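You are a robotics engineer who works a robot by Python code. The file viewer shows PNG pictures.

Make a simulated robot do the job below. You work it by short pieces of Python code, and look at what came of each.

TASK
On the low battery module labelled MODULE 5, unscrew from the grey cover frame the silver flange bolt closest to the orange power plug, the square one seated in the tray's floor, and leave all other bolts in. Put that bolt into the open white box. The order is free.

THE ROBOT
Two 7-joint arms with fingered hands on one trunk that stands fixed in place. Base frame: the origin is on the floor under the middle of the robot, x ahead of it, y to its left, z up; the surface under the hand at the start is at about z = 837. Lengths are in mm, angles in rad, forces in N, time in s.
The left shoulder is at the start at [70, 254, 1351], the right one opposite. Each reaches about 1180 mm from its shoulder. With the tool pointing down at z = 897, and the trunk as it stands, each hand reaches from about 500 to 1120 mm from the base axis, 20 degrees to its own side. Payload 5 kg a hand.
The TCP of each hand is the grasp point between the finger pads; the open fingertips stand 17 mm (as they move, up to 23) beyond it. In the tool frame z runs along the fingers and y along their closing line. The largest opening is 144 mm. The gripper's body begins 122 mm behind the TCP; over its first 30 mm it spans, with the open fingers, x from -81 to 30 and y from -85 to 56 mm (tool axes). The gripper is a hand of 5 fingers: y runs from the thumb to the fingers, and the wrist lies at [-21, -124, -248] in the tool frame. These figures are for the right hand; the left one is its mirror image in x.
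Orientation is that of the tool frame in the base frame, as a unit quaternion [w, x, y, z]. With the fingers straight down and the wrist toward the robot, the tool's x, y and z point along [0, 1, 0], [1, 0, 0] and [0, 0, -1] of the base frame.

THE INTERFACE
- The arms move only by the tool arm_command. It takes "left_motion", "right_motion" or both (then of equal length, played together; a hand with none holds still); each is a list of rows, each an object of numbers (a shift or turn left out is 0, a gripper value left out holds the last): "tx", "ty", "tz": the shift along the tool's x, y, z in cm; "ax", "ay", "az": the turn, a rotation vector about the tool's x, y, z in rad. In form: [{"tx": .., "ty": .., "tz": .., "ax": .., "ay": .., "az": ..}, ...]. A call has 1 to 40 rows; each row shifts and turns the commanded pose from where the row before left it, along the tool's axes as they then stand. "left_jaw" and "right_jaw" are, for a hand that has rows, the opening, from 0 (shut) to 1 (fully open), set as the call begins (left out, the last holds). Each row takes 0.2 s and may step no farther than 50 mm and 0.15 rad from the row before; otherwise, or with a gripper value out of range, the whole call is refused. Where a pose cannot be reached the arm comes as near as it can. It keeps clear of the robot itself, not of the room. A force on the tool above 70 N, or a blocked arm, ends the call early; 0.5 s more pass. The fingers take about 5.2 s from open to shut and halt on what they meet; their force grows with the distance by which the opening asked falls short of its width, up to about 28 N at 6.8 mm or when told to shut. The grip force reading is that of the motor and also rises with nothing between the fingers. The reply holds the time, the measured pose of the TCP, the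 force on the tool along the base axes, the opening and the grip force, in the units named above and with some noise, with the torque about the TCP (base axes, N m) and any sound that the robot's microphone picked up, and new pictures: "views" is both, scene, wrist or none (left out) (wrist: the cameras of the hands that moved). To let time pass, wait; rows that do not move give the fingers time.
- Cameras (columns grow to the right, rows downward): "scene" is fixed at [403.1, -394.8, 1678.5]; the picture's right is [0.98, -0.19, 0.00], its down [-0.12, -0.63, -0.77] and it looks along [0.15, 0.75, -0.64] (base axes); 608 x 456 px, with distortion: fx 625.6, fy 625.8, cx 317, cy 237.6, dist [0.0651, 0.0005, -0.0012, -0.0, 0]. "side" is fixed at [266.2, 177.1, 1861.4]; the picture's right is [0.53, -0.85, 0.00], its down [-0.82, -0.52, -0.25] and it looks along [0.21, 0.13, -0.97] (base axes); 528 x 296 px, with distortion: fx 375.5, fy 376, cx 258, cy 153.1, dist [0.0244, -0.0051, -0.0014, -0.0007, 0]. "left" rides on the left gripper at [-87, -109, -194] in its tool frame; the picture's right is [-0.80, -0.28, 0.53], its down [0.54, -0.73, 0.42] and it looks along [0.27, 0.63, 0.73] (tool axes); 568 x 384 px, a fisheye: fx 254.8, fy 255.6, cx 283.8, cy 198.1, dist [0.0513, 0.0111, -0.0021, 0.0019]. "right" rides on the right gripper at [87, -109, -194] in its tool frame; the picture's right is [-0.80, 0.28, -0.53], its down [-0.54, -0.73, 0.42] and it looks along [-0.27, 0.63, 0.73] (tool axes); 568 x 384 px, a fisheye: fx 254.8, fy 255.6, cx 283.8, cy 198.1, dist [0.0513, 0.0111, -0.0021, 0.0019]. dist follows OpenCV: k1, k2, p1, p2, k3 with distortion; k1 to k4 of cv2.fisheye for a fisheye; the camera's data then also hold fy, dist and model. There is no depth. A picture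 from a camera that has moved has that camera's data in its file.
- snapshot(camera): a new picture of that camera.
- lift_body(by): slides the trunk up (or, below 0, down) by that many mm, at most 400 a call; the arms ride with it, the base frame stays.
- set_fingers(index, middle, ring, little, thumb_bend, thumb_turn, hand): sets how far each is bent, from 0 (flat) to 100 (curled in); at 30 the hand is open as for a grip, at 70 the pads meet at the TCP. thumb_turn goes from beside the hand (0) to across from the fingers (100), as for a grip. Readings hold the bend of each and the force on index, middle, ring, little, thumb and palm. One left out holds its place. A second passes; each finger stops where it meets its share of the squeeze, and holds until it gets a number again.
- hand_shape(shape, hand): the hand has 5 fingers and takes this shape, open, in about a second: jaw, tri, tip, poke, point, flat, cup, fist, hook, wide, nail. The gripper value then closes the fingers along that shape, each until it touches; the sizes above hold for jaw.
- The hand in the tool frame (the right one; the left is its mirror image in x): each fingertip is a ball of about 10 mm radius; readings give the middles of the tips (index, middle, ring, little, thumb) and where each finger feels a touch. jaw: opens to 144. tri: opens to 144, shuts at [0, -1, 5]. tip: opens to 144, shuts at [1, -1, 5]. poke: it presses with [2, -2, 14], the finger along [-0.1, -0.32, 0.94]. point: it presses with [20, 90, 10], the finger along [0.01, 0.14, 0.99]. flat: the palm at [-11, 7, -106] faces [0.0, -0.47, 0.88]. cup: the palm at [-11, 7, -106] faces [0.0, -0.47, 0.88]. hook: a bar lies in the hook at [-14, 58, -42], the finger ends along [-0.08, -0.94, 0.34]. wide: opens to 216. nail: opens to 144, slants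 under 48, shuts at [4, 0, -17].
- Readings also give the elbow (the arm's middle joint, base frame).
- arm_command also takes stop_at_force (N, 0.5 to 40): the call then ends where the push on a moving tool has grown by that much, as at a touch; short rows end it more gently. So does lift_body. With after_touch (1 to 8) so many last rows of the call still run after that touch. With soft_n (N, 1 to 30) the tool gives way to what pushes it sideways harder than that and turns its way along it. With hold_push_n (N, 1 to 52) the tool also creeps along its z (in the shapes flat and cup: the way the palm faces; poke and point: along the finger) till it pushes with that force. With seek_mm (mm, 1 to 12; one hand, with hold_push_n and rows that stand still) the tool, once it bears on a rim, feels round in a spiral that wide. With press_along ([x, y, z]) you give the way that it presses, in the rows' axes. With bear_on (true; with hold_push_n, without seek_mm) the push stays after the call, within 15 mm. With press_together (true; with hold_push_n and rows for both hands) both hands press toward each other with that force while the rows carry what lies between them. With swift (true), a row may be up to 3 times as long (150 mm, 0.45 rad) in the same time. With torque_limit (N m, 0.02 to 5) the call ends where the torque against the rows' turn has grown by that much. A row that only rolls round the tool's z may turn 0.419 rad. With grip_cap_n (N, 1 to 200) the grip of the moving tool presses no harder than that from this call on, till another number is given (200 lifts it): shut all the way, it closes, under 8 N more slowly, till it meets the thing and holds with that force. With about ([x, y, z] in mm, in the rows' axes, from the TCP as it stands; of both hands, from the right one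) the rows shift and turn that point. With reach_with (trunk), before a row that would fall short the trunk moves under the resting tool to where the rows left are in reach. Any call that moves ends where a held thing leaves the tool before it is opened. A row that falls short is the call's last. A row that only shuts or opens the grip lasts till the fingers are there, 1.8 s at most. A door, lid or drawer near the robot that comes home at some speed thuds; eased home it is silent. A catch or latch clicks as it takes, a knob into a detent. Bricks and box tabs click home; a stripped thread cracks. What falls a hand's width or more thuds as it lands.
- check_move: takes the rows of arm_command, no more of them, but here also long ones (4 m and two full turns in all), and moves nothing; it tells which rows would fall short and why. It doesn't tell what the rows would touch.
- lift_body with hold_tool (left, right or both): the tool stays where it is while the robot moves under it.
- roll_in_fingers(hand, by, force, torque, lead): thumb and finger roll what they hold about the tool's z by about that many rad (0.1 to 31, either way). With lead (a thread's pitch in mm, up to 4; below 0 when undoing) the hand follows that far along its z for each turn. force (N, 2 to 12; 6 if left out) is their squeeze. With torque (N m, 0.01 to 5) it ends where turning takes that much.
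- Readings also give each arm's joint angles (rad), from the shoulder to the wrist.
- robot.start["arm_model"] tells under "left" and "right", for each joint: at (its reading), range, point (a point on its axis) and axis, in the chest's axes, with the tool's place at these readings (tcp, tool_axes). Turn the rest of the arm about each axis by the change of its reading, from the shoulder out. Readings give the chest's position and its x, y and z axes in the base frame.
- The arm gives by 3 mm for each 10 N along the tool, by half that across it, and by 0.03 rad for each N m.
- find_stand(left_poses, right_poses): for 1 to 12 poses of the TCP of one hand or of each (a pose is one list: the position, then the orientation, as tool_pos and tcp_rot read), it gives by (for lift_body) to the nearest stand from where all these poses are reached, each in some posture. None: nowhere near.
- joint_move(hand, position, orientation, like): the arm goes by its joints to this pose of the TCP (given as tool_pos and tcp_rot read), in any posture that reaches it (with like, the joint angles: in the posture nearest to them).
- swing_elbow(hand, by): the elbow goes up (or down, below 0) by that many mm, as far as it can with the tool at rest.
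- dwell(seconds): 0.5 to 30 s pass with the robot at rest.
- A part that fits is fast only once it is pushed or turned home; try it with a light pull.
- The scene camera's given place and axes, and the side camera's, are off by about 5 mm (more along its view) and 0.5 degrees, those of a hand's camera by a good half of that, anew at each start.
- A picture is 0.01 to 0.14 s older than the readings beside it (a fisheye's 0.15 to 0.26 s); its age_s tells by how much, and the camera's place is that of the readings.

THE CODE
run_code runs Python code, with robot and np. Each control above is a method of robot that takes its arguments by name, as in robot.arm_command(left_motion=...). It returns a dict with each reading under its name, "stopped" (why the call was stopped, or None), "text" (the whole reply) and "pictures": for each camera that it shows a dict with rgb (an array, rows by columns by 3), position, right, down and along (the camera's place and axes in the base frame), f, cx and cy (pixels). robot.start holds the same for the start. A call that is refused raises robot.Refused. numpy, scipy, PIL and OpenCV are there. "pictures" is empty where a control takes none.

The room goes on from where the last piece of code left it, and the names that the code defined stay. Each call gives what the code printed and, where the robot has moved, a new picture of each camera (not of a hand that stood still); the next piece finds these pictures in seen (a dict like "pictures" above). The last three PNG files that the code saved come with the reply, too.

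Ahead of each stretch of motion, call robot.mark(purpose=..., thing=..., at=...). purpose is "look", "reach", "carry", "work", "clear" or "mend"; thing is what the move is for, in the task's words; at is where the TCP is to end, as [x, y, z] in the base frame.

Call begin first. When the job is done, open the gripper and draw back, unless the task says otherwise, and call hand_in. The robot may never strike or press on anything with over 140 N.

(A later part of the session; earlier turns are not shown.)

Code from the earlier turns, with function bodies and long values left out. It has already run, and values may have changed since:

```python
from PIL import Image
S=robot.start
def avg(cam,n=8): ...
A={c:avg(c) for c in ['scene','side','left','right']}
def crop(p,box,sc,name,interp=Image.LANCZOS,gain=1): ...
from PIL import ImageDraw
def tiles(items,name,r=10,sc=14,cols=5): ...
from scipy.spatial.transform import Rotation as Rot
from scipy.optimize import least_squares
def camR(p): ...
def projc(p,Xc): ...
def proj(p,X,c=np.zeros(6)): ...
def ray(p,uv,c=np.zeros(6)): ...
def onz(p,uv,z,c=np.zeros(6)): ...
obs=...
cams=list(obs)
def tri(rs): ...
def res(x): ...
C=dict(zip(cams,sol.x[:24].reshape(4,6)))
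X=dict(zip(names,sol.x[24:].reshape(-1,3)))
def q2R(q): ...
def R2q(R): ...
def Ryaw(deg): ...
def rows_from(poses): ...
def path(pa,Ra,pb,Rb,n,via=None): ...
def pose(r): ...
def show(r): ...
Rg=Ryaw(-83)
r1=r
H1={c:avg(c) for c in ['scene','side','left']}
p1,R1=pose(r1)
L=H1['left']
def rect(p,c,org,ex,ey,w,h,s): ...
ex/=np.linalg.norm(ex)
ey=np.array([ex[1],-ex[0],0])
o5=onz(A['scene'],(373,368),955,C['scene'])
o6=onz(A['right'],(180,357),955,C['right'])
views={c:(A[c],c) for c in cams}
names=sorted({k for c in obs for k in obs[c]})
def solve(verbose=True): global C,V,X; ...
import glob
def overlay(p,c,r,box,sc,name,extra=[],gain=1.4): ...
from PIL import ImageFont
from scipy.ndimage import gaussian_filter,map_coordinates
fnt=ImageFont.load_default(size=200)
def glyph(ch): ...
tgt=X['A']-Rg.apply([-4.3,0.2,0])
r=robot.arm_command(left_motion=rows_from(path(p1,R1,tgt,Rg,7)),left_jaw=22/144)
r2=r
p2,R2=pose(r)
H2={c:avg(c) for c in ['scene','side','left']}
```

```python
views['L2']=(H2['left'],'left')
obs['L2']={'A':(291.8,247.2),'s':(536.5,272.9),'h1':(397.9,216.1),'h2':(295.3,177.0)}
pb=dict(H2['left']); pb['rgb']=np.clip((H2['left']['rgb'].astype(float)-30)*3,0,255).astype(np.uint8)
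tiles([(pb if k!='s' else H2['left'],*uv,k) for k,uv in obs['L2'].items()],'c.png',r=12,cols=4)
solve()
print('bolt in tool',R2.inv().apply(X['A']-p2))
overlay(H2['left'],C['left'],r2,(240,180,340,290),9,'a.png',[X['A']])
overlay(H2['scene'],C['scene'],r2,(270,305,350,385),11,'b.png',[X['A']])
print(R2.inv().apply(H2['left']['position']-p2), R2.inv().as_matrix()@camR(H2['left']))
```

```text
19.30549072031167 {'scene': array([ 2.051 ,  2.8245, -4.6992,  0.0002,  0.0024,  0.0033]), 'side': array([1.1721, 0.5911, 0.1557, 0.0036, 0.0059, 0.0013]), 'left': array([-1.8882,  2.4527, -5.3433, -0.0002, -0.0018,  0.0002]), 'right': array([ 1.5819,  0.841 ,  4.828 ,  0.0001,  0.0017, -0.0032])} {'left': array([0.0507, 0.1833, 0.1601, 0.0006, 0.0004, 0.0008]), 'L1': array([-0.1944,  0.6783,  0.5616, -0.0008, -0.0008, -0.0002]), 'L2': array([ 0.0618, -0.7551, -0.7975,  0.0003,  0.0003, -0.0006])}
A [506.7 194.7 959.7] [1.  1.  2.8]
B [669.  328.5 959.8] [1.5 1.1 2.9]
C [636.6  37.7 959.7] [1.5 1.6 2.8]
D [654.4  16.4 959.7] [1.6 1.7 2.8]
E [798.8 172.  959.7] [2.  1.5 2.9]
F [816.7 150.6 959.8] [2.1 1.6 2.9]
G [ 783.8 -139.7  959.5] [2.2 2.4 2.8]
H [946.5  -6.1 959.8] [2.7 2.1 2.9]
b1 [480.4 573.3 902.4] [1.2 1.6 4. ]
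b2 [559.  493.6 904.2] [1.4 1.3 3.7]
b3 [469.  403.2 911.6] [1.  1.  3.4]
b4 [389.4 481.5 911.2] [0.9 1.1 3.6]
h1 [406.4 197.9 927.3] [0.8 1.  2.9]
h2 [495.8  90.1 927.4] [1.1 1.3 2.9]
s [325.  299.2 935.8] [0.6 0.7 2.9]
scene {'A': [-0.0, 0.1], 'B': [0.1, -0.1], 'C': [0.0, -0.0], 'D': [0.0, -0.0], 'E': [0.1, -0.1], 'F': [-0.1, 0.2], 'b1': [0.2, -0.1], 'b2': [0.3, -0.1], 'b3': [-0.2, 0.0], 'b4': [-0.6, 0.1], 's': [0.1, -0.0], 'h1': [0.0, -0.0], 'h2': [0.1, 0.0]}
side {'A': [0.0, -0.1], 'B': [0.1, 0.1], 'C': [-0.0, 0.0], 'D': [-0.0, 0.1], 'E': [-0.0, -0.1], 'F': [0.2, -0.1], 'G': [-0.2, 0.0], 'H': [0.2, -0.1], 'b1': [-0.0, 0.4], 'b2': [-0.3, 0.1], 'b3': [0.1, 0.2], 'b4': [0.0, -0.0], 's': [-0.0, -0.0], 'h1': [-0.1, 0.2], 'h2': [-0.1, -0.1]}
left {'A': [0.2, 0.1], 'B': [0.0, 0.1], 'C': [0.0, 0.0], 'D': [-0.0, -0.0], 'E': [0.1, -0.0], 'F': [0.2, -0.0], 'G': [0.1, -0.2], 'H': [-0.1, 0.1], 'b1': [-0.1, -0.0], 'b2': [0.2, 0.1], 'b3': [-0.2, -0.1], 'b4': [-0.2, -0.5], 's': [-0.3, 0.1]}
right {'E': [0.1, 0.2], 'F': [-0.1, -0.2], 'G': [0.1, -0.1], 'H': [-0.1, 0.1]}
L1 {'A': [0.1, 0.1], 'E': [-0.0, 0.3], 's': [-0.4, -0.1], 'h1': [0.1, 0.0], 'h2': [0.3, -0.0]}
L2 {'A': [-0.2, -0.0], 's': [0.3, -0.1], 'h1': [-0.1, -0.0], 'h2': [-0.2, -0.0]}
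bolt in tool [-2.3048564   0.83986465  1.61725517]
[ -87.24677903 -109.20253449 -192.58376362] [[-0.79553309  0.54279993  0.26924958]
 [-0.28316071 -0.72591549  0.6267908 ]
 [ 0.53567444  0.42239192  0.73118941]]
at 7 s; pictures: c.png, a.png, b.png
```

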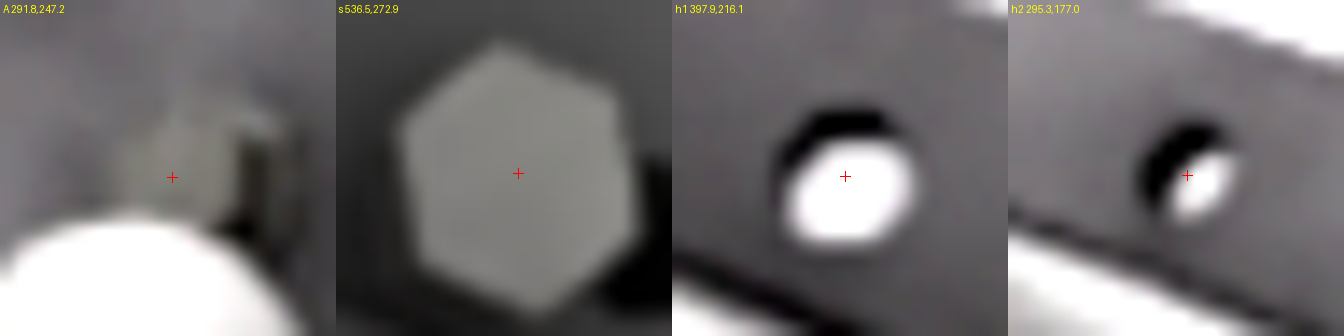

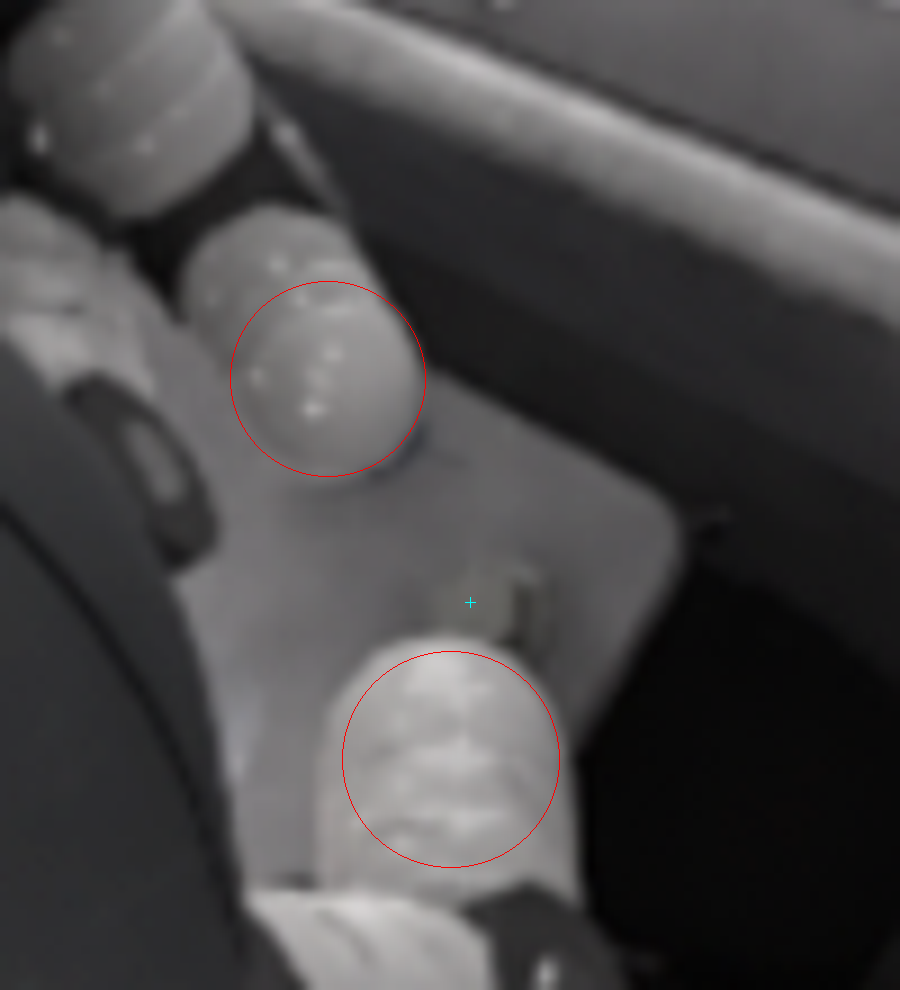

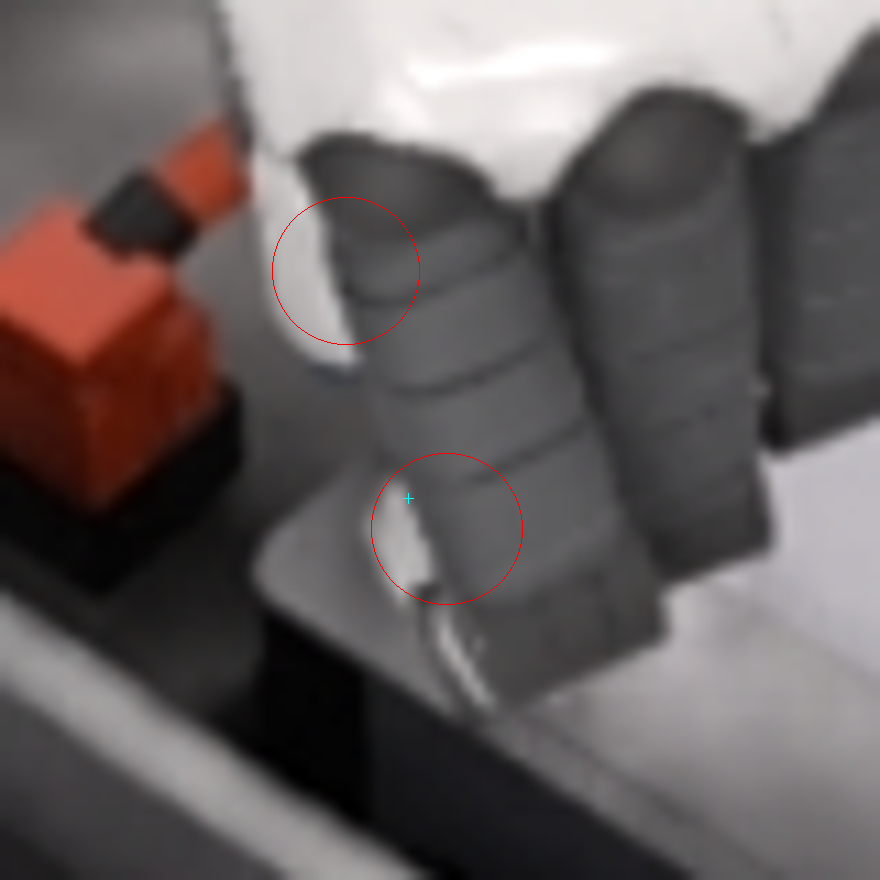

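```python
rows=[dict(tx=.025,ty=.04,tz=.3)]*2+[dict(tz=.2)]*2+[dict(tz=.1)]*11
r=robot.arm_command(left_motion=rows,stop_at_force=2.5); show(r)
r3=r;p3,R3=pose(r)
H3={c:avg(c) for c in ['scene','left']}
print(proj(H3['left'],X['A'],C['left']),'bolt in tool',R3.inv().apply(X['A']-p3))
overlay(H3['left'],C['left'],r3,(240,180,340,290),9,'a.png',[X['A']],gain=2)
overlay(H3['scene'],C['scene'],r3,(270,305,350,385),11,'b.png',[X['A']])
```

```text
time_s: 9.4
left_tool_pos: [508.5, 194.9, 947.6]
left_tcp_rot: [0.002, 0.998, 0.058, 0.002]
left_ft_force: [0.5, -0.7, 2.2]
left_wrist_torque: [-0.05, 0.01, 0.0]
left_opening: 22.3
left_finger_force: 0.0
left_shape: nail
left_bend: [72.0, 93.0, 95.0, 96.0, 48.0, 100.0]
left_finger forces: [2.7, 0.0, 0.0, 0.0, 0.0, 0.1]
left_fingertips: [[-3.4, 20.9, -16.2], [12.4, -5.4, -66.7], [35.6, -9.8, -79.4], [51.3, -11.1, -88.1], [-3.2, -23.7, -17.7]]
left_touch: [[-8.8, 16.4, -4.1], -, -, -, -]
left_joint angles: [0.335, 0.855, -0.443, 2.208, 1.37, -1.403, -0.607]
left_elbow: [204.5, 599.6, 1058.4]
left joints allow a turn about the tool's z of: [3.142, -1.745]
chest position: [7.8, 1.5, 1350.8]
stopped in row 10 (left hand): the force on the tool changed by as much as was asked; the commanded pose now lies on the row's line, as far along as the tool got
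[[285.22008753 244.34816915]] bolt in tool [ -1.75156038   0.04692745 -12.08227925]
at 9 s; pictures: scene, left, side, a.png, b.png
```

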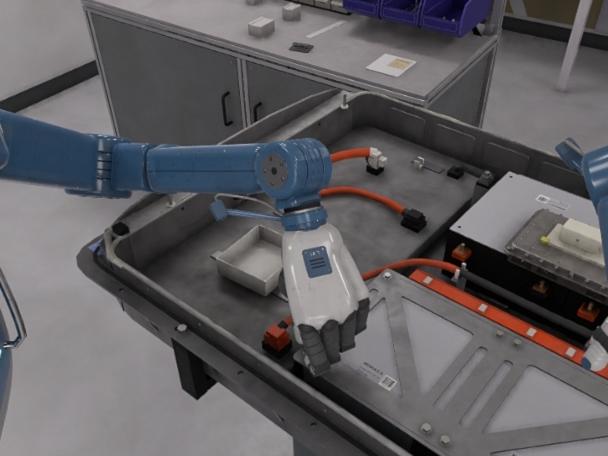

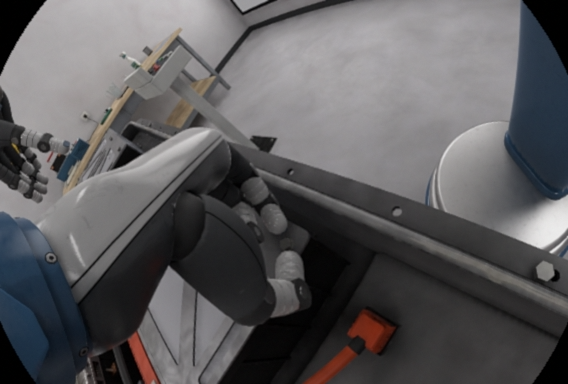

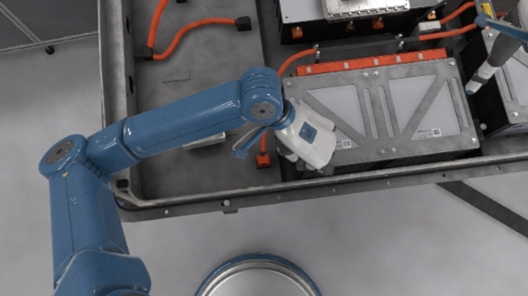

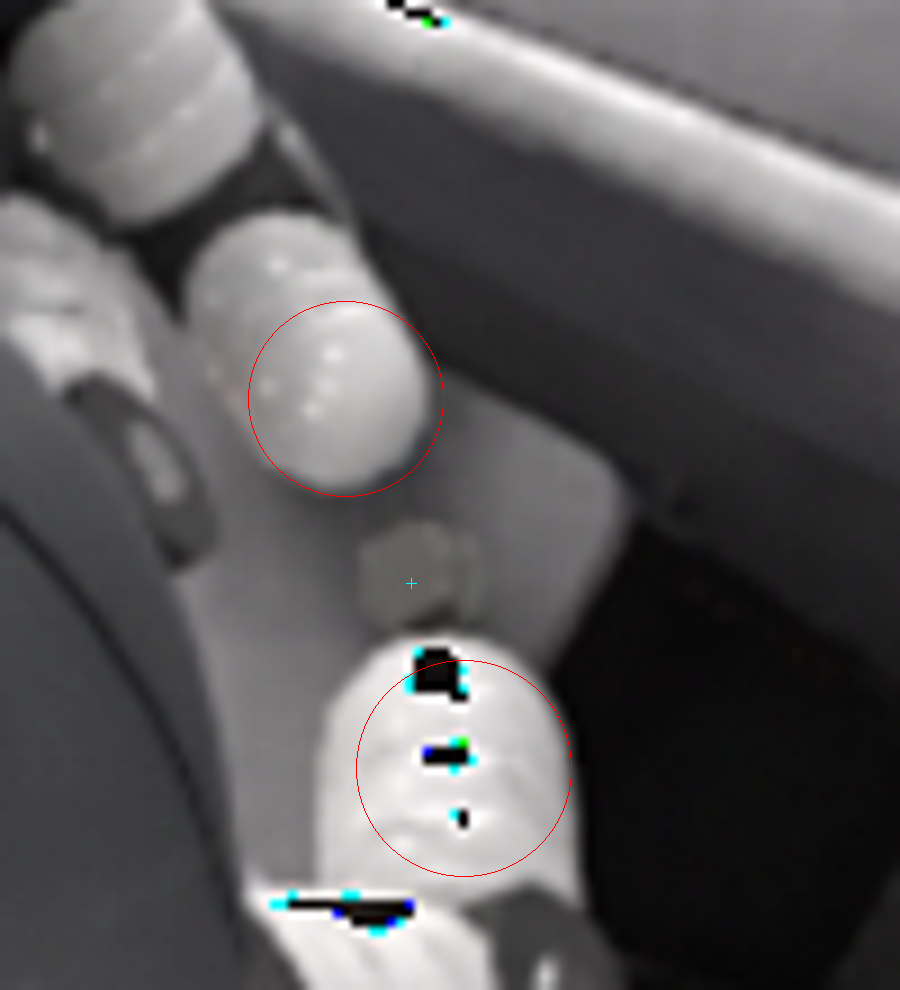

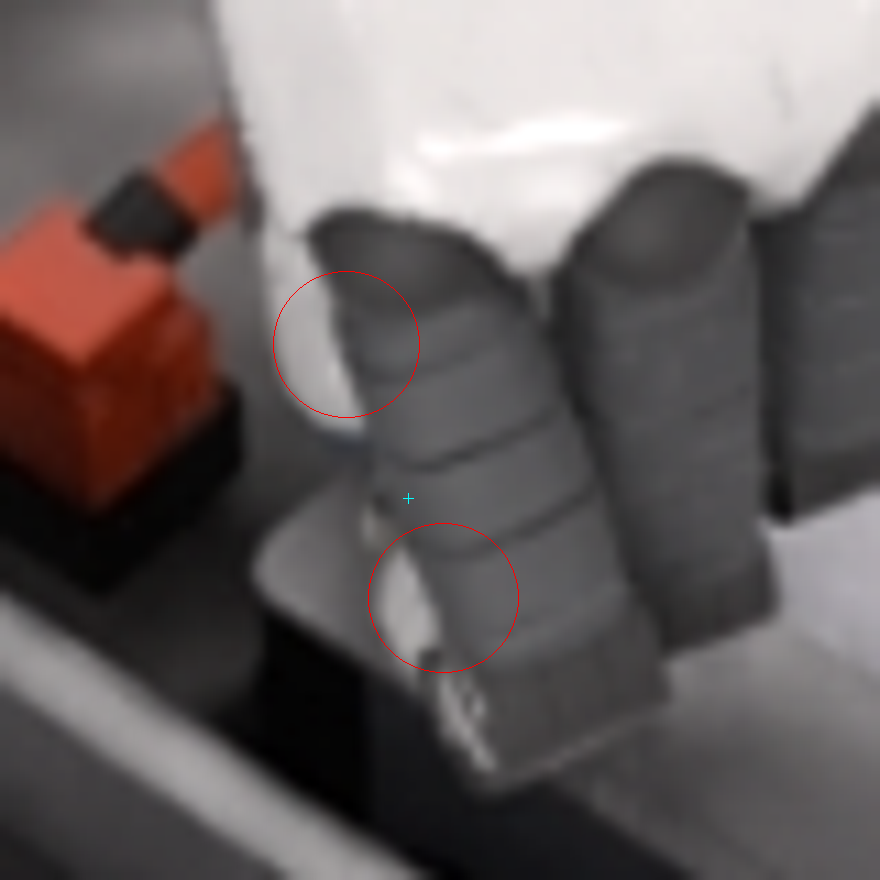

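```python
robot.mark(purpose='work',thing='silver flange bolt closest to the orange power plug',at=[float(p3[0]),float(p3[1]),float(p3[2])+10])
r=robot.roll_in_fingers(hand='left',by=-6.8,lead=-1.0,force=8); show(r)
r4=r;p4,R4=pose(r)
H4={c:avg(c) for c in ['scene','left']}
def cmp(ps,box,sc,name,gain=2.2):
    ims=[np.array(Image.fromarray(np.clip(p['rgb'].astype(float)*gain,0,255).astype(np.uint8)).crop(box).resize(((box[2]-box[0])*sc,(box[3]-box[1])*sc),Image.BICUBIC)) for p in ps]
    Image.fromarray(np.hstack(ims)).save(name)
cmp([H3['left'],H4['left']],(255,205,320,275),10,'a.png')
cmp([H3['scene'],H4['scene']],(285,325,335,380),12,'b.png',1.5)
```

```text
time_s: 40.1
left_tool_pos: [502.1, 197.5, 954.8]
left_tcp_rot: [0.01, 0.991, -0.133, 0.011]
left_ft_force: [1.0, 0.0, 0.2]
left_mean force: [-0.03, 0.05, 0.24]
left_wrist_torque: [0.02, 0.02, 0.0]
left_opening: 0.2
left_finger_force: 8.3
left_shape: nail
left_bend: [75.0, 100.0, 100.0, 100.0, 57.0, 100.0]
left_finger forces: [0.0, 0.0, 0.0, 0.0, 0.0, 0.0]
left_fingertips: [[-5.6, 5.9, -16.1], [12.6, -3.2, -82.4], [35.8, -9.1, -91.5], [52.3, -8.1, -100.0], [-2.8, -10.1, -17.8]]
left_joint angles: [0.845, 1.07, -1.056, 2.122, 1.733, -1.192, -0.979]
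left_elbow: [269.3, 648.5, 1195.4]
the left forearm leant on something, up to 50 N
chest position: [8.3, 1.9, 1350.2]
hardest press of base, trunk or arm so far: 49 N
fingers rolled: -2.513
strokes: 2
stopped: the grip shut on nothing
at 40 s; hardest press of base, trunk or arm so far: 49 N; pictures: scene, left, side, a.png, b.png
```

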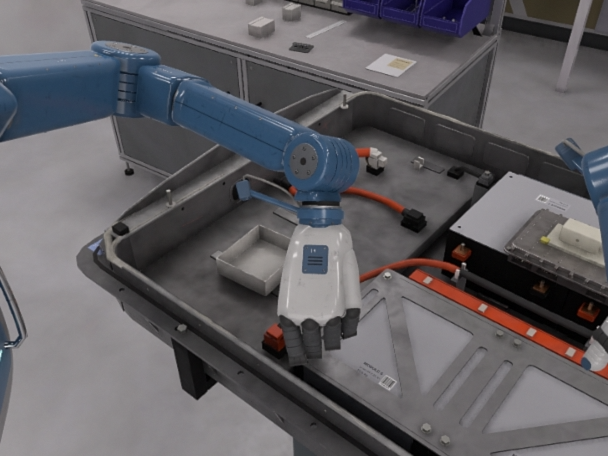

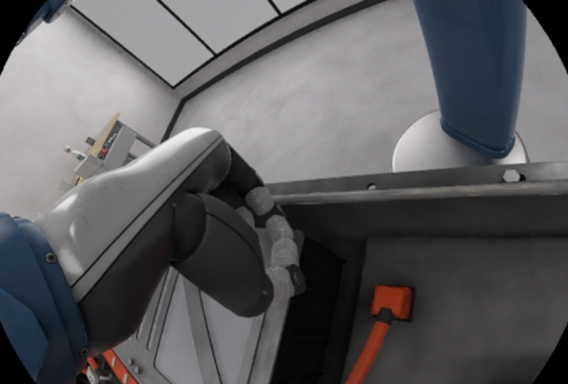

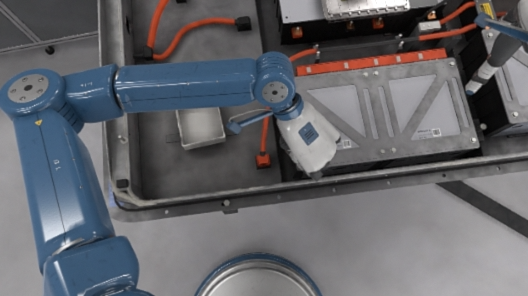

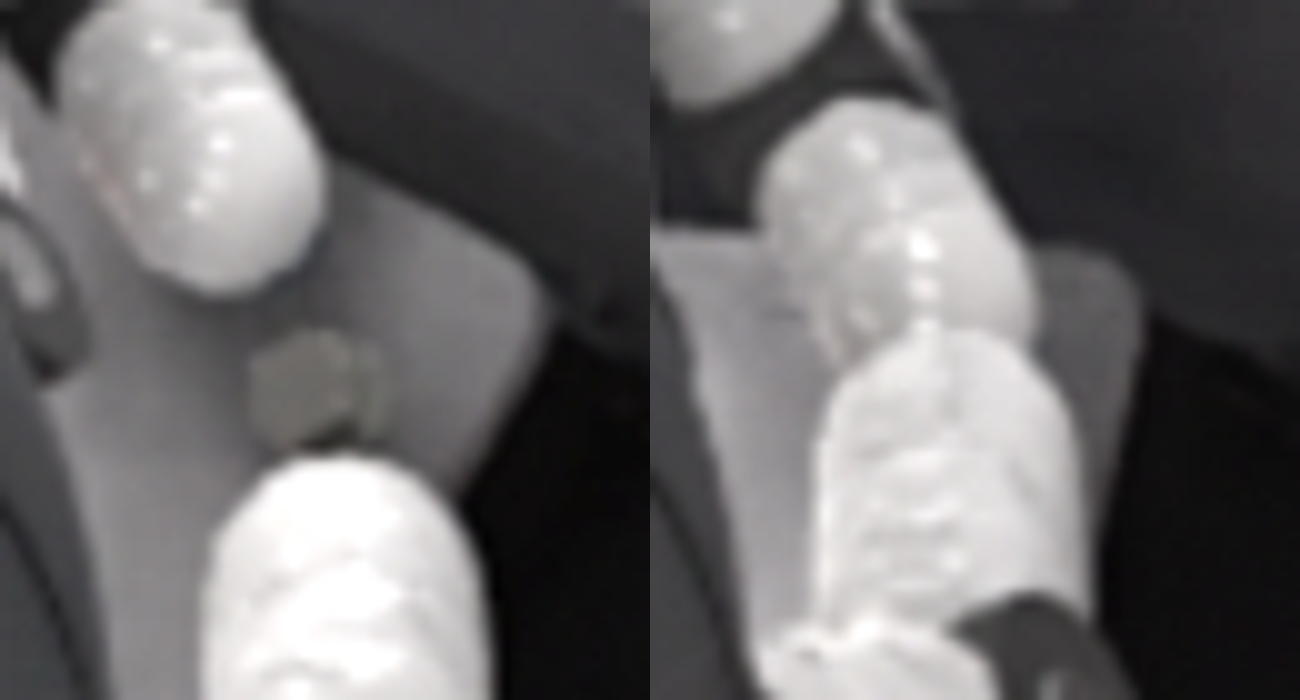

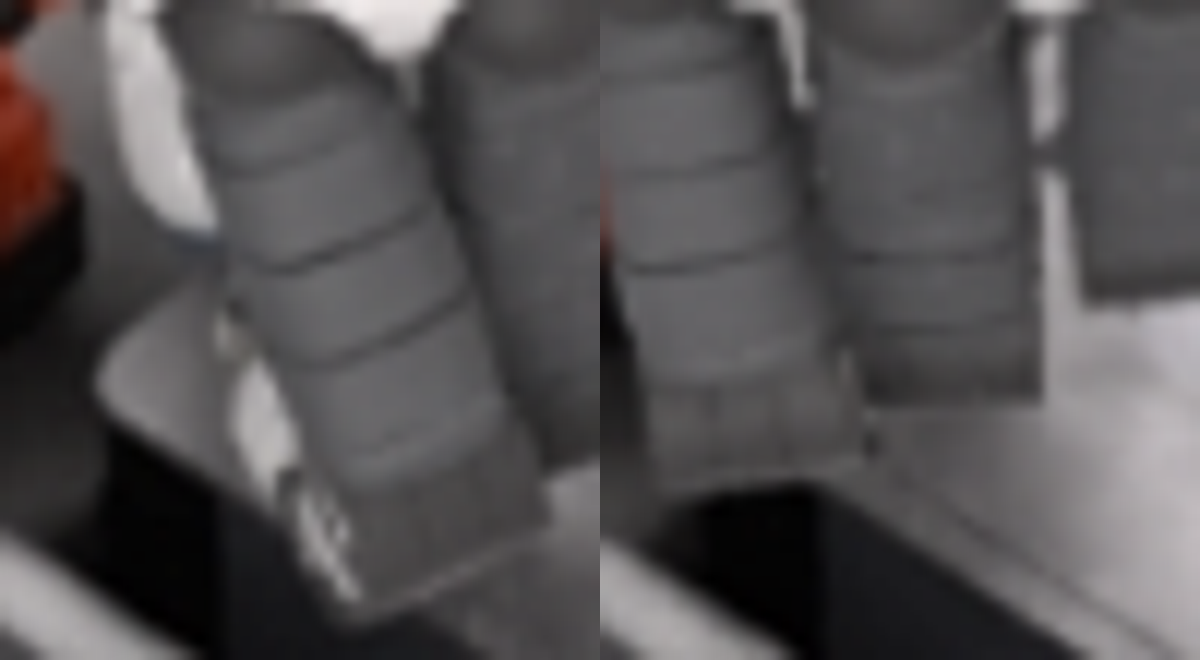

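```python
H4['side']=avg('side')
ims=[]
for c in ['scene','side']:
    a=A[c]['rgb'].astype(float);b=H4[c]['rgb'].astype(float)
    d=np.clip(np.abs(a-b*np.median(a/(b+1e-3)))*5,0,255).astype(np.uint8)
    Image.fromarray(d).resize((d.shape[1]*2,d.shape[0]*2)).save('a.png' if c=='scene' else 'b.png')
crop(A['scene'],(60,140,260,320),5,'c.png',gain=1.5)
print('block',tri([ray(A['scene'],(120,227),C['scene']),ray(A['side'],(122,183),C['side'])]))
print('pin',tri([ray(A['scene'],(168,190),C['scene']),ray(A['side'],(119,137),C['side'])]))
M=S['arm_model']['left']
def fk(q,rd=r4):
    Rm=np.eye(3);t=np.zeros(3);pts=[]
    for i in range(7):
        pt=np.array(M['point'][i]);ax=np.array(M['axis'][i]);ax/=np.linalg.norm(ax)
        pts.append(Rm@pt+t)
        Ri=Rot.from_rotvec(ax*(q[i]-M['at'][i])).as_matrix()
        t=t+Rm@(pt-Ri@pt);Rm=Rm@Ri
    Rc=np.array(rd['chest axes']).T;pc=np.array(rd['chest position'])
    return Rc@(Rm@np.array(M['tcp'])+t)+pc,Rc@Rm@np.array(M['tool_axes']).T,np.array(pts)@Rc.T+pc
for rr in (r3,r4):
    a,b,c=fk(rr['left_joint angles'],rr); print(a.round(1),rr['left_tool_pos'],c[3].round(),rr['left_elbow'],c[5].round())
lo,hi=np.array(M['range']).T
def ik(p,R,ez,q0):
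    def f(q):
        a,b,c=fk(q); return np.r_[a-p,300*Rot.from_matrix(b@R.as_matrix().T).as_rotvec(),.3*(c[3][2]-ez)]
    s=least_squares(f,q0); return s.x,s.cost
for ez in (1000,1060,1130,1200,1280):
    q=np.array(r4['left_joint angles'])
    print('elbow z',ez)
    for yaw in (-35,-60,-83,-105,-135,-165,-195,-225):
        q,cst=ik(np.array([507,195,948.]),Ryaw(yaw),ez,q)
        print('  ',yaw,q.round(2),fk(q)[2][3].round(),round(cst,1),'OK' if np.all((q>lo)&(q<hi)) else 'LIMIT')
```

```text
block [229.29050261 529.90469758 971.16895278]
pin [316.78514005 594.7160661  994.46390202]
[505.7 193.5 951.6] [508.5, 194.9, 947.6] [ 206.  596. 1062.] [204.5, 599.6, 1058.4] [ 510.  320. 1200.]
[500.9 195.8 958.5] [502.1, 197.5, 954.8] [ 271.  649. 1197.] [269.3, 648.5, 1195.4] [ 548.  315. 1206.]
elbow z 1000
   -35 [ 0.11  0.73 -0.31  2.43  0.73 -1.46  0.21] [ 143.  556. 1000.] 0.0 OK
   -60 [ 0.15  0.71 -0.25  2.32  1.06 -1.47 -0.27] [ 159.  552. 1000.] 0.0 OK
   -83 [ 0.25  0.68 -0.27  2.2   1.29 -1.6  -0.65] [ 194.  539. 1000.] 0.0 OK
   -105 [ 0.35  0.63 -0.33  2.09  1.43 -1.78 -0.97] [ 235.  519. 1000.] 0.0 OK
   -135 [ 0.47  0.53 -0.42  1.96  1.51 -2.07 -1.34] [ 286.  479. 1000.] 0.0 LIMIT
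   -165 [ 0.55  0.44 -0.51  1.89  1.49 -2.35 -1.7 ] [ 323.  438. 1000.] 0.0 LIMIT
   -195 [ 0.59  0.38 -0.62  1.9   1.37 -2.58 -2.12] [ 342.  409. 1000.] 0.0 LIMIT
   -225 [ 0.61  0.37 -0.74  1.98  1.07 -2.72 -2.71] [ 346.  400. 1000.] 0.0 LIMIT
elbow z 1060
   -35 [ 0.21  0.9  -0.47  2.43  0.75 -1.33  0.36] [ 166.  609. 1060.] 0.0 OK
   -60 [ 0.24  0.89 -0.41  2.32  1.11 -1.3  -0.18] [ 175.  606. 1060.] 0.0 OK
   -83 [ 0.34  0.85 -0.44  2.2   1.37 -1.41 -0.61] [ 207.  596. 1060.] 0.0 OK
   -105 [ 0.45  0.8  -0.52  2.09  1.54 -1.58 -0.95] [ 247.  577. 1060.] 0.0 OK
   -135 [ 0.59  0.7  -0.64  1.96  1.64 -1.86 -1.34] [ 302.  540. 1060.] 0.0 OK
   -165 [ 0.69  0.61 -0.75  1.89  1.64 -2.13 -1.69] [ 344.  500. 1060.] 0.0 LIMIT
   -195 [ 0.74  0.53 -0.85  1.9   1.54 -2.36 -2.08] [ 370.  468. 1060.] 0.0 LIMIT
   -225 [ 0.77  0.5  -0.95  1.98  1.33 -2.52 -2.56] [ 381.  452. 1060.] 0.0 LIMIT
elbow z 1130
   -35 [ 0.4   1.05 -0.72  2.43  0.76 -1.19  0.51] [ 193.  649. 1130.] 0.0 OK
   -60 [ 0.4   1.05 -0.64  2.32  1.15 -1.12 -0.08] [ 196.  648. 1130.] 0.0 OK
   -83 [ 0.51  1.01 -0.69  2.2   1.45 -1.21 -0.57] [ 225.  638. 1130.] 0.0 OK
   -105 [ 0.63  0.95 -0.79  2.09  1.64 -1.38 -0.95] [ 264.  619. 1130.] 0.0 OK
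   -135 [ 0.78  0.84 -0.91  1.96  1.76 -1.65 -1.36] [ 321.  584. 1130.] 0.0 OK
   -165 [ 0.88  0.73 -1.02  1.89  1.76 -1.92 -1.72] [ 367.  543. 1130.] 0.0 OK
   -195 [ 0.94  0.64 -1.11  1.9   1.67 -2.15 -2.09] [ 398.  508. 1130.] 0.0 LIMIT
   -225 [ 0.97  0.59 -1.2   1.98  1.49 -2.32 -2.51] [ 413.  487. 1130.] 0.0 LIMIT
elbow z 1200
   -35 [ 0.71  1.17 -1.08  2.43  0.75 -1.06  0.66] [ 223.  671. 1200.] 0.0 OK
   -60 [ 0.69  1.17 -0.99  2.32  1.17 -0.95  0.  ] [ 220.  672. 1200.] 0.0 OK
   -83 [ 0.78  1.12 -1.04  2.2   1.52 -1.02 -0.56] [ 245.  662. 1200.] 0.0 OK
   -105 [ 0.89  1.05 -1.12  2.09  1.74 -1.19 -0.97] [ 284.  643. 1200.] 0.0 OK
   -135 [ 1.02  0.93 -1.23  1.96  1.87 -1.47 -1.41] [ 340.  607. 1200.] 0.0 OK
   -165 [ 1.1   0.8  -1.31  1.89  1.87 -1.74 -1.77] [ 388.  565. 1200.] 0.0 OK
   -195 [ 1.15  0.7  -1.38  1.9   1.78 -1.97 -2.12] [ 422.  527. 1200.] 0.0 OK
   -225 [ 1.17  0.63 -1.44  1.98  1.6  -2.13 -2.5 ] [ 440.  502. 1200.] 0.0 LIMIT
elbow z 1280
   -35 [ 1.22  1.21 -1.65  2.43  0.7  -0.92  0.85] [ 258.  678. 1280.] 0.0 OK
   -60 [ 1.19  1.22 -1.57  2.32  1.17 -0.76  0.11] [ 250.  681. 1280.] 0.0 OK
   -83 [ 1.23  1.18 -1.56  2.2   1.61 -0.82 -0.55] [ 272.  671. 1280.] 0.0 OK
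   -105 [ 1.28  1.09 -1.59  2.09  1.87 -0.99 -1.03] [ 308.  652. 1280.] 0.0 OK
   -135 [ 1.34  0.95 -1.63  1.96  2.   -1.28 -1.48] [ 363.  614. 1280.] 0.0 OK
   -165 [ 1.37  0.81 -1.66  1.89  2.   -1.55 -1.84] [ 411.  569. 1280.] 0.0 OK
   -195 [ 1.39  0.7  -1.69  1.9   1.89 -1.77 -2.18] [ 444.  529. 1280.] 0.0 OK
   -225 [ 1.41  0.63 -1.72  1.98  1.71 -1.93 -2.52] [ 464.  501. 1280.] 0.0 OK
at 40 s; hardest press of base, trunk or arm so far: 49 N; pictures: a.png, b.png, c.png
```

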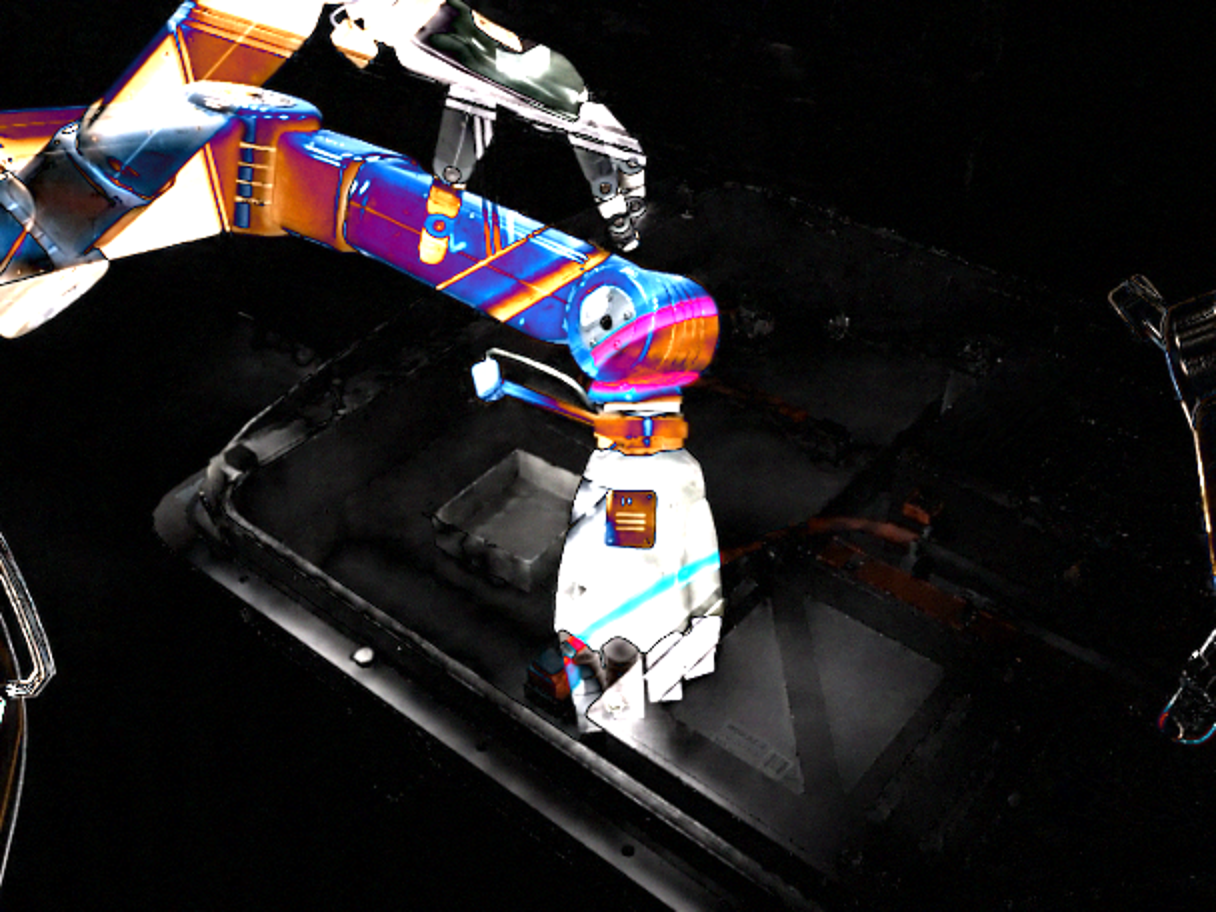

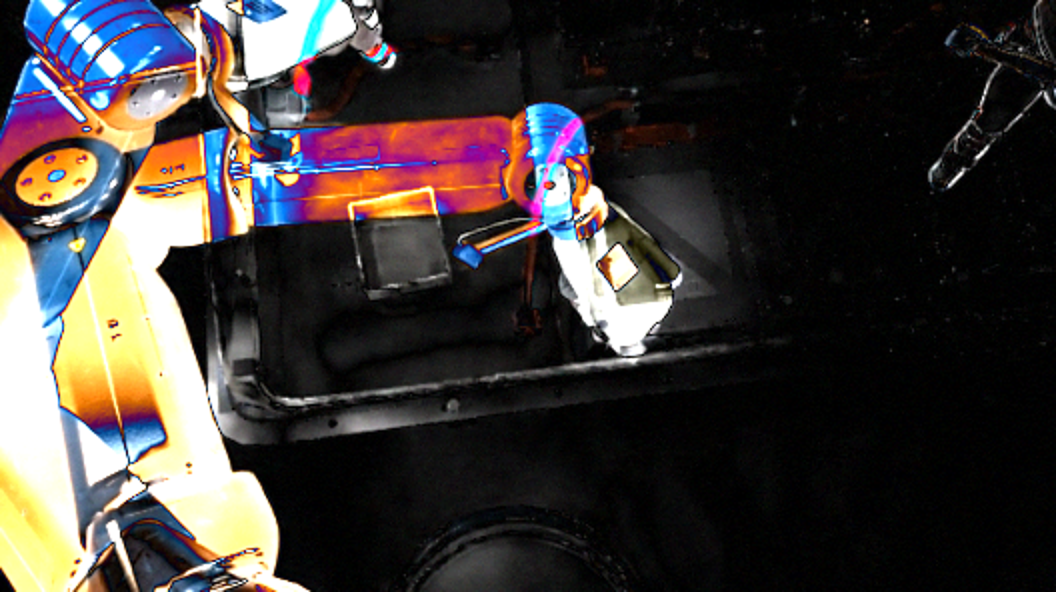

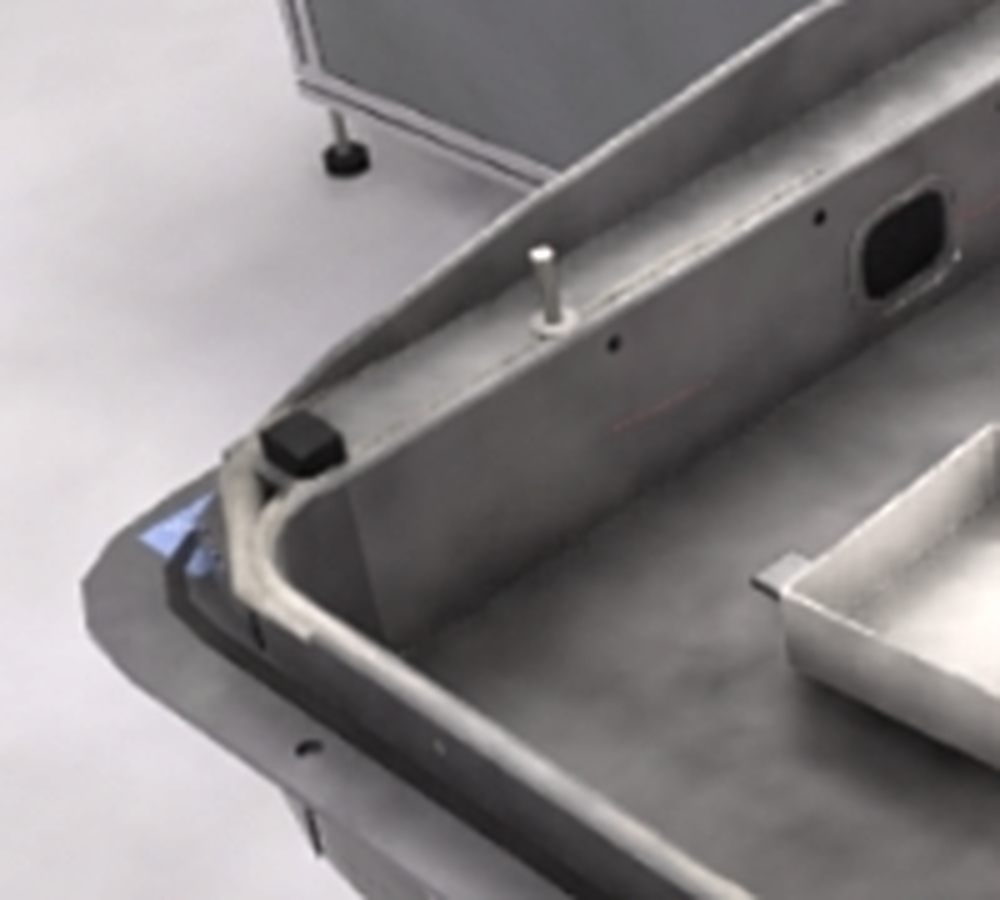

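```python
B=np.array([506.2,195.1]); PIN=np.array([-3.6,-1.2,0])
def at(yaw,z):
    R=Ryaw(yaw); return np.r_[B,z]-R.apply(PIN),R
def yawof(R):
    y=R.apply([0,1,0]); a=np.degrees(np.arctan2(y[1],y[0])); return a if a<30 else a-360
pt,Rt=at(-150,956)
robot.mark(purpose='mend',thing='silver flange bolt closest to the orange power plug',at=[float(pt[0]),float(pt[1]),948.5])
rows=rows_from(path(p4,R4,pt,Rt,9,via=[p4+[0,0,5]]))
print(robot.check_move(left_motion=rows)['text'])
r=robot.arm_command(left_motion=rows,left_jaw=24/144); show(r)
r5=r;p5,R5=pose(r); print(pt,yawof(R5))
H5={c:avg(c) for c in ['scene','left']}
def overlay2(p,c,r,box,sc,name,extra=[],gain=1.4): overlay(p,c,r,box,sc,name,extra,float(gain))
overlay2(H5['left'],C['left'],r5,(250,200,330,280),12,'a.png',[X['A']],gain=2.2)
cmp([A['scene'],H5['scene']],(285,325,335,380),12,'b.png',1.5)
```

```text
every row is in reach
left fingertips at the last pose, as now bent (base frame): [[502.0, 192.0, 971.0], [519.0, 182.0, 1037.0], [534.0, 164.0, 1047.0], [542.0, 150.0, 1055.0], [516.0, 198.0, 973.0]]
time_s: 42.4
left_tool_pos: [508.4, 191.0, 955.9]
left_tcp_rot: [-0.001, 0.866, -0.5, 0.0]
left_ft_force: [-0.2, -0.7, -0.4]
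left_wrist_torque: [-0.02, 0.02, -0.01]
left_opening: 25.2
left_finger_force: 0.1
left_shape: nail
left_bend: [72.0, 93.0, 95.0, 96.0, 48.0, 100.0]
left_finger forces: [0.0, 0.1, 0.1, 0.2, 0.0, 0.0]
left_fingertips: [[-3.3, 23.0, -16.3], [11.3, -5.0, -66.6], [35.4, -10.1, -78.3], [50.6, -10.6, -87.6], [-2.5, -23.7, -18.2]]
left_joint angles: [0.988, 0.833, -1.148, 1.939, 1.848, -1.681, -1.543]
left_elbow: [359.6, 580.3, 1175.0]
left joints allow a turn about the tool's z of: [1.92, -3.84]
chest position: [8.0, 1.4, 1348.9]
hardest press of base, trunk or arm so far: 49 N
[506.96076952 191.38230855 956.        ] -150.00150518419133
at 42 s; hardest press of base, trunk or arm so far: 49 N; pictures: scene, left, side, a.png, b.png
```

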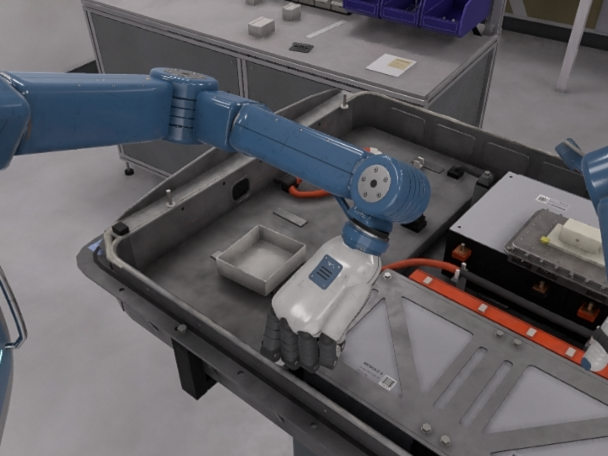

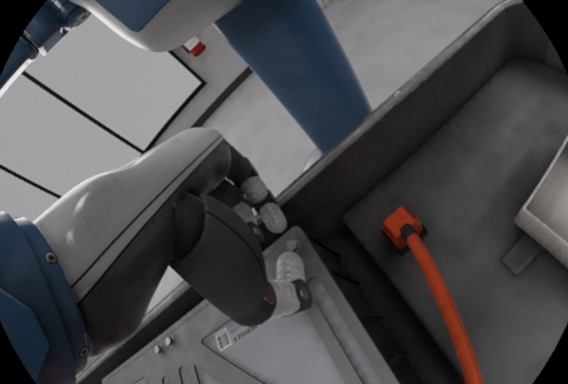

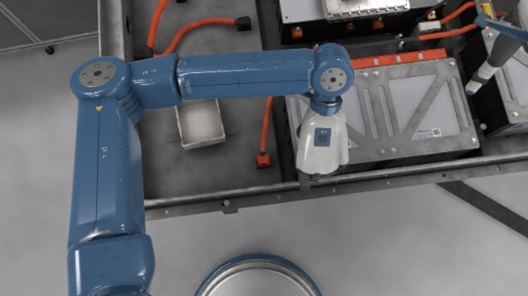

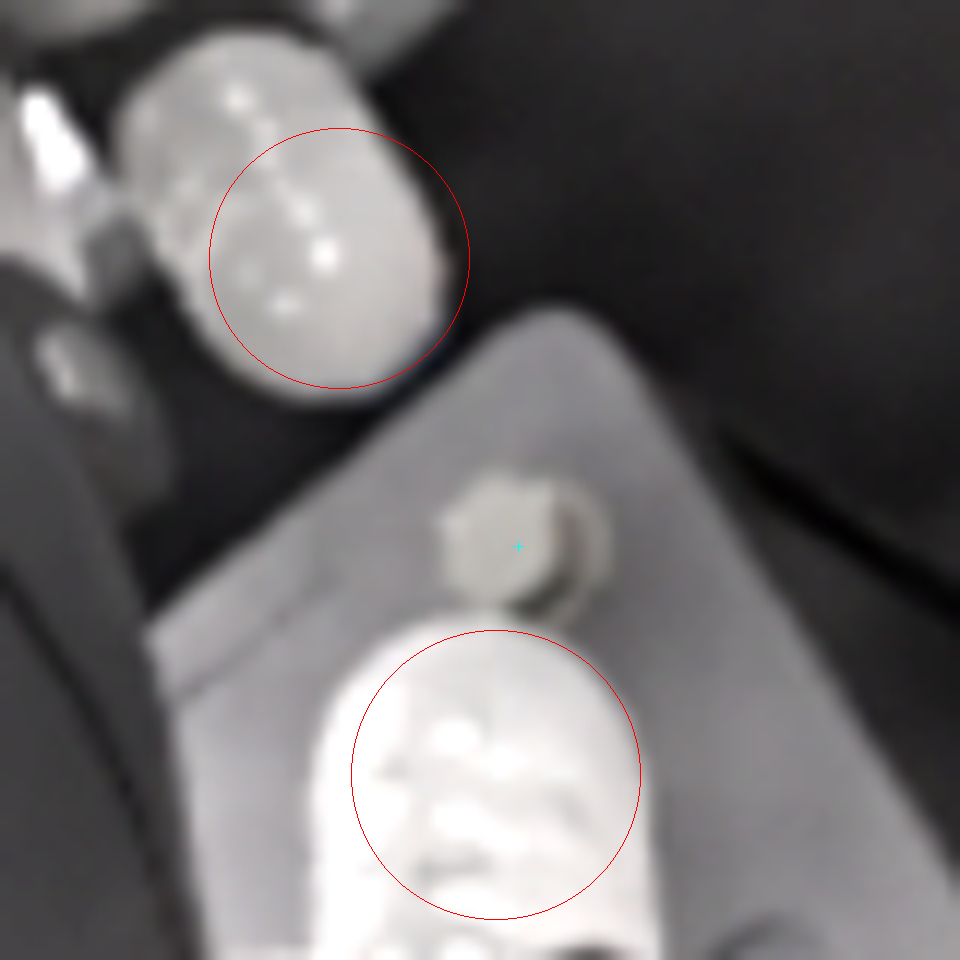

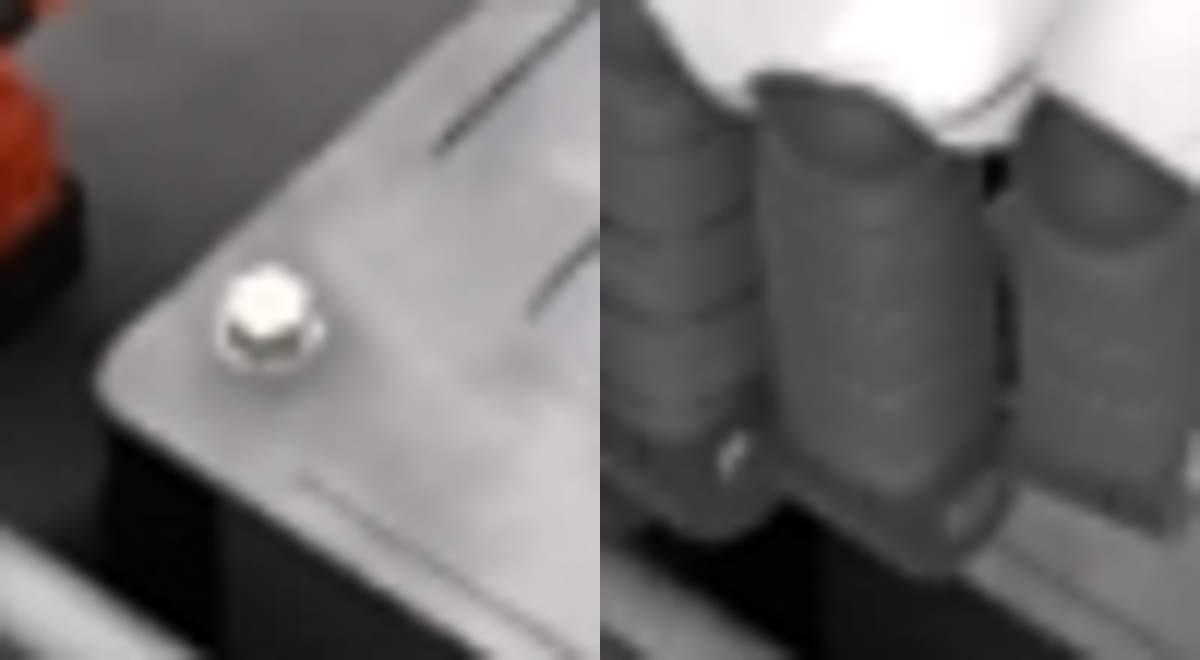

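```python
prs=[(A['left'],S),(H1['left'],r1),(H2['left'],r2),(H3['left'],r3),(H4['left'],r4),(H5['left'],r5)]
tp=np.array([pose(r)[1].inv().apply(p['position']-pose(r)[0]) for p,r in prs]); print(tp.round(1))
tR=np.mean([pose(r)[1].inv().as_matrix()@camR(p) for p,r in prs],0)
def toolcam(p):
    q=dict(p); q['position']=tp.mean(0); q['right'],q['down'],q['along']=tR.T; return q
def toolrect(p,z,s=16,w=30,gain=2.2):
    # tool x to the left, tool y up (as seen from above)
    a=rect(toolcam(p),C['left'],np.array([-3.6+w/2,-1.2+w/2,z]),np.array([-1.,0,0]),np.array([0,-1.,0]),w,w,s)
    im=Image.fromarray(np.clip(a*gain,0,255).astype(np.uint8)); d=ImageDraw.Draw(im); c=w*s/2
    d.line([c-6,c,c+6,c],fill='red');d.line([c,c-6,c,c+6],fill='red'); return np.array(im)
Image.fromarray(np.hstack([toolrect(H3['left'],p3[2]-959.5,gain=3.),toolrect(H5['left'],p5[2]-960)])).save('a.png')
oo=onz(H5['left'],(238,335),951,C['left'])
i5=rect(H5['left'],C['left'],oo-30*ex-10*ey,ex,ey,80,30,10)
Image.fromarray(np.clip((i5.astype(float)-40)*3,0,255).astype(np.uint8)).save('b.png')
for z in (956,958,960,962):
    print(z,[ (pose(r)[0]+pose(r)[1].apply(onz(toolcam(p),uv,pose(r)[0][2]-z,C['left']))).round(1)[:2] for p,r,uv in ((H1['left'],r1,(318.1,258.5)),(H2['left'],r2,(291.8,247.0)),(H3['left'],r3,(284.8,243.3)),(H5['left'],r5,(291.1,244.3)))])
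```

```text
[[ -87.6 -109.1 -193.9]
 [ -87.6 -108.9 -192.7]
 [ -87.2 -109.2 -192.6]
 [ -86.7 -108.3 -194.3]
 [ -85.7 -109.3 -193.5]
 [ -85.6 -109.1 -193.2]]
956 [array([509.2, 191.7]), array([509.3, 192.8]), array([508.4, 192.5]), array([504.7, 191.7])]
958 [array([508.5, 192.5]), array([508.3, 193.8]), array([507.3, 193.7]), array([505.3, 193.1])]
960 [array([507.7, 193.3]), array([507.4, 194.9]), array([506.3, 194.8]), array([505.9, 194.4])]
962 [array([507. , 194.2]), array([506.4, 195.9]), array([505.2, 195.9]), array([506.5, 195.7])]
at 42 s; hardest press of base, trunk or arm so far: 49 N; pictures: a.png, b.png
```

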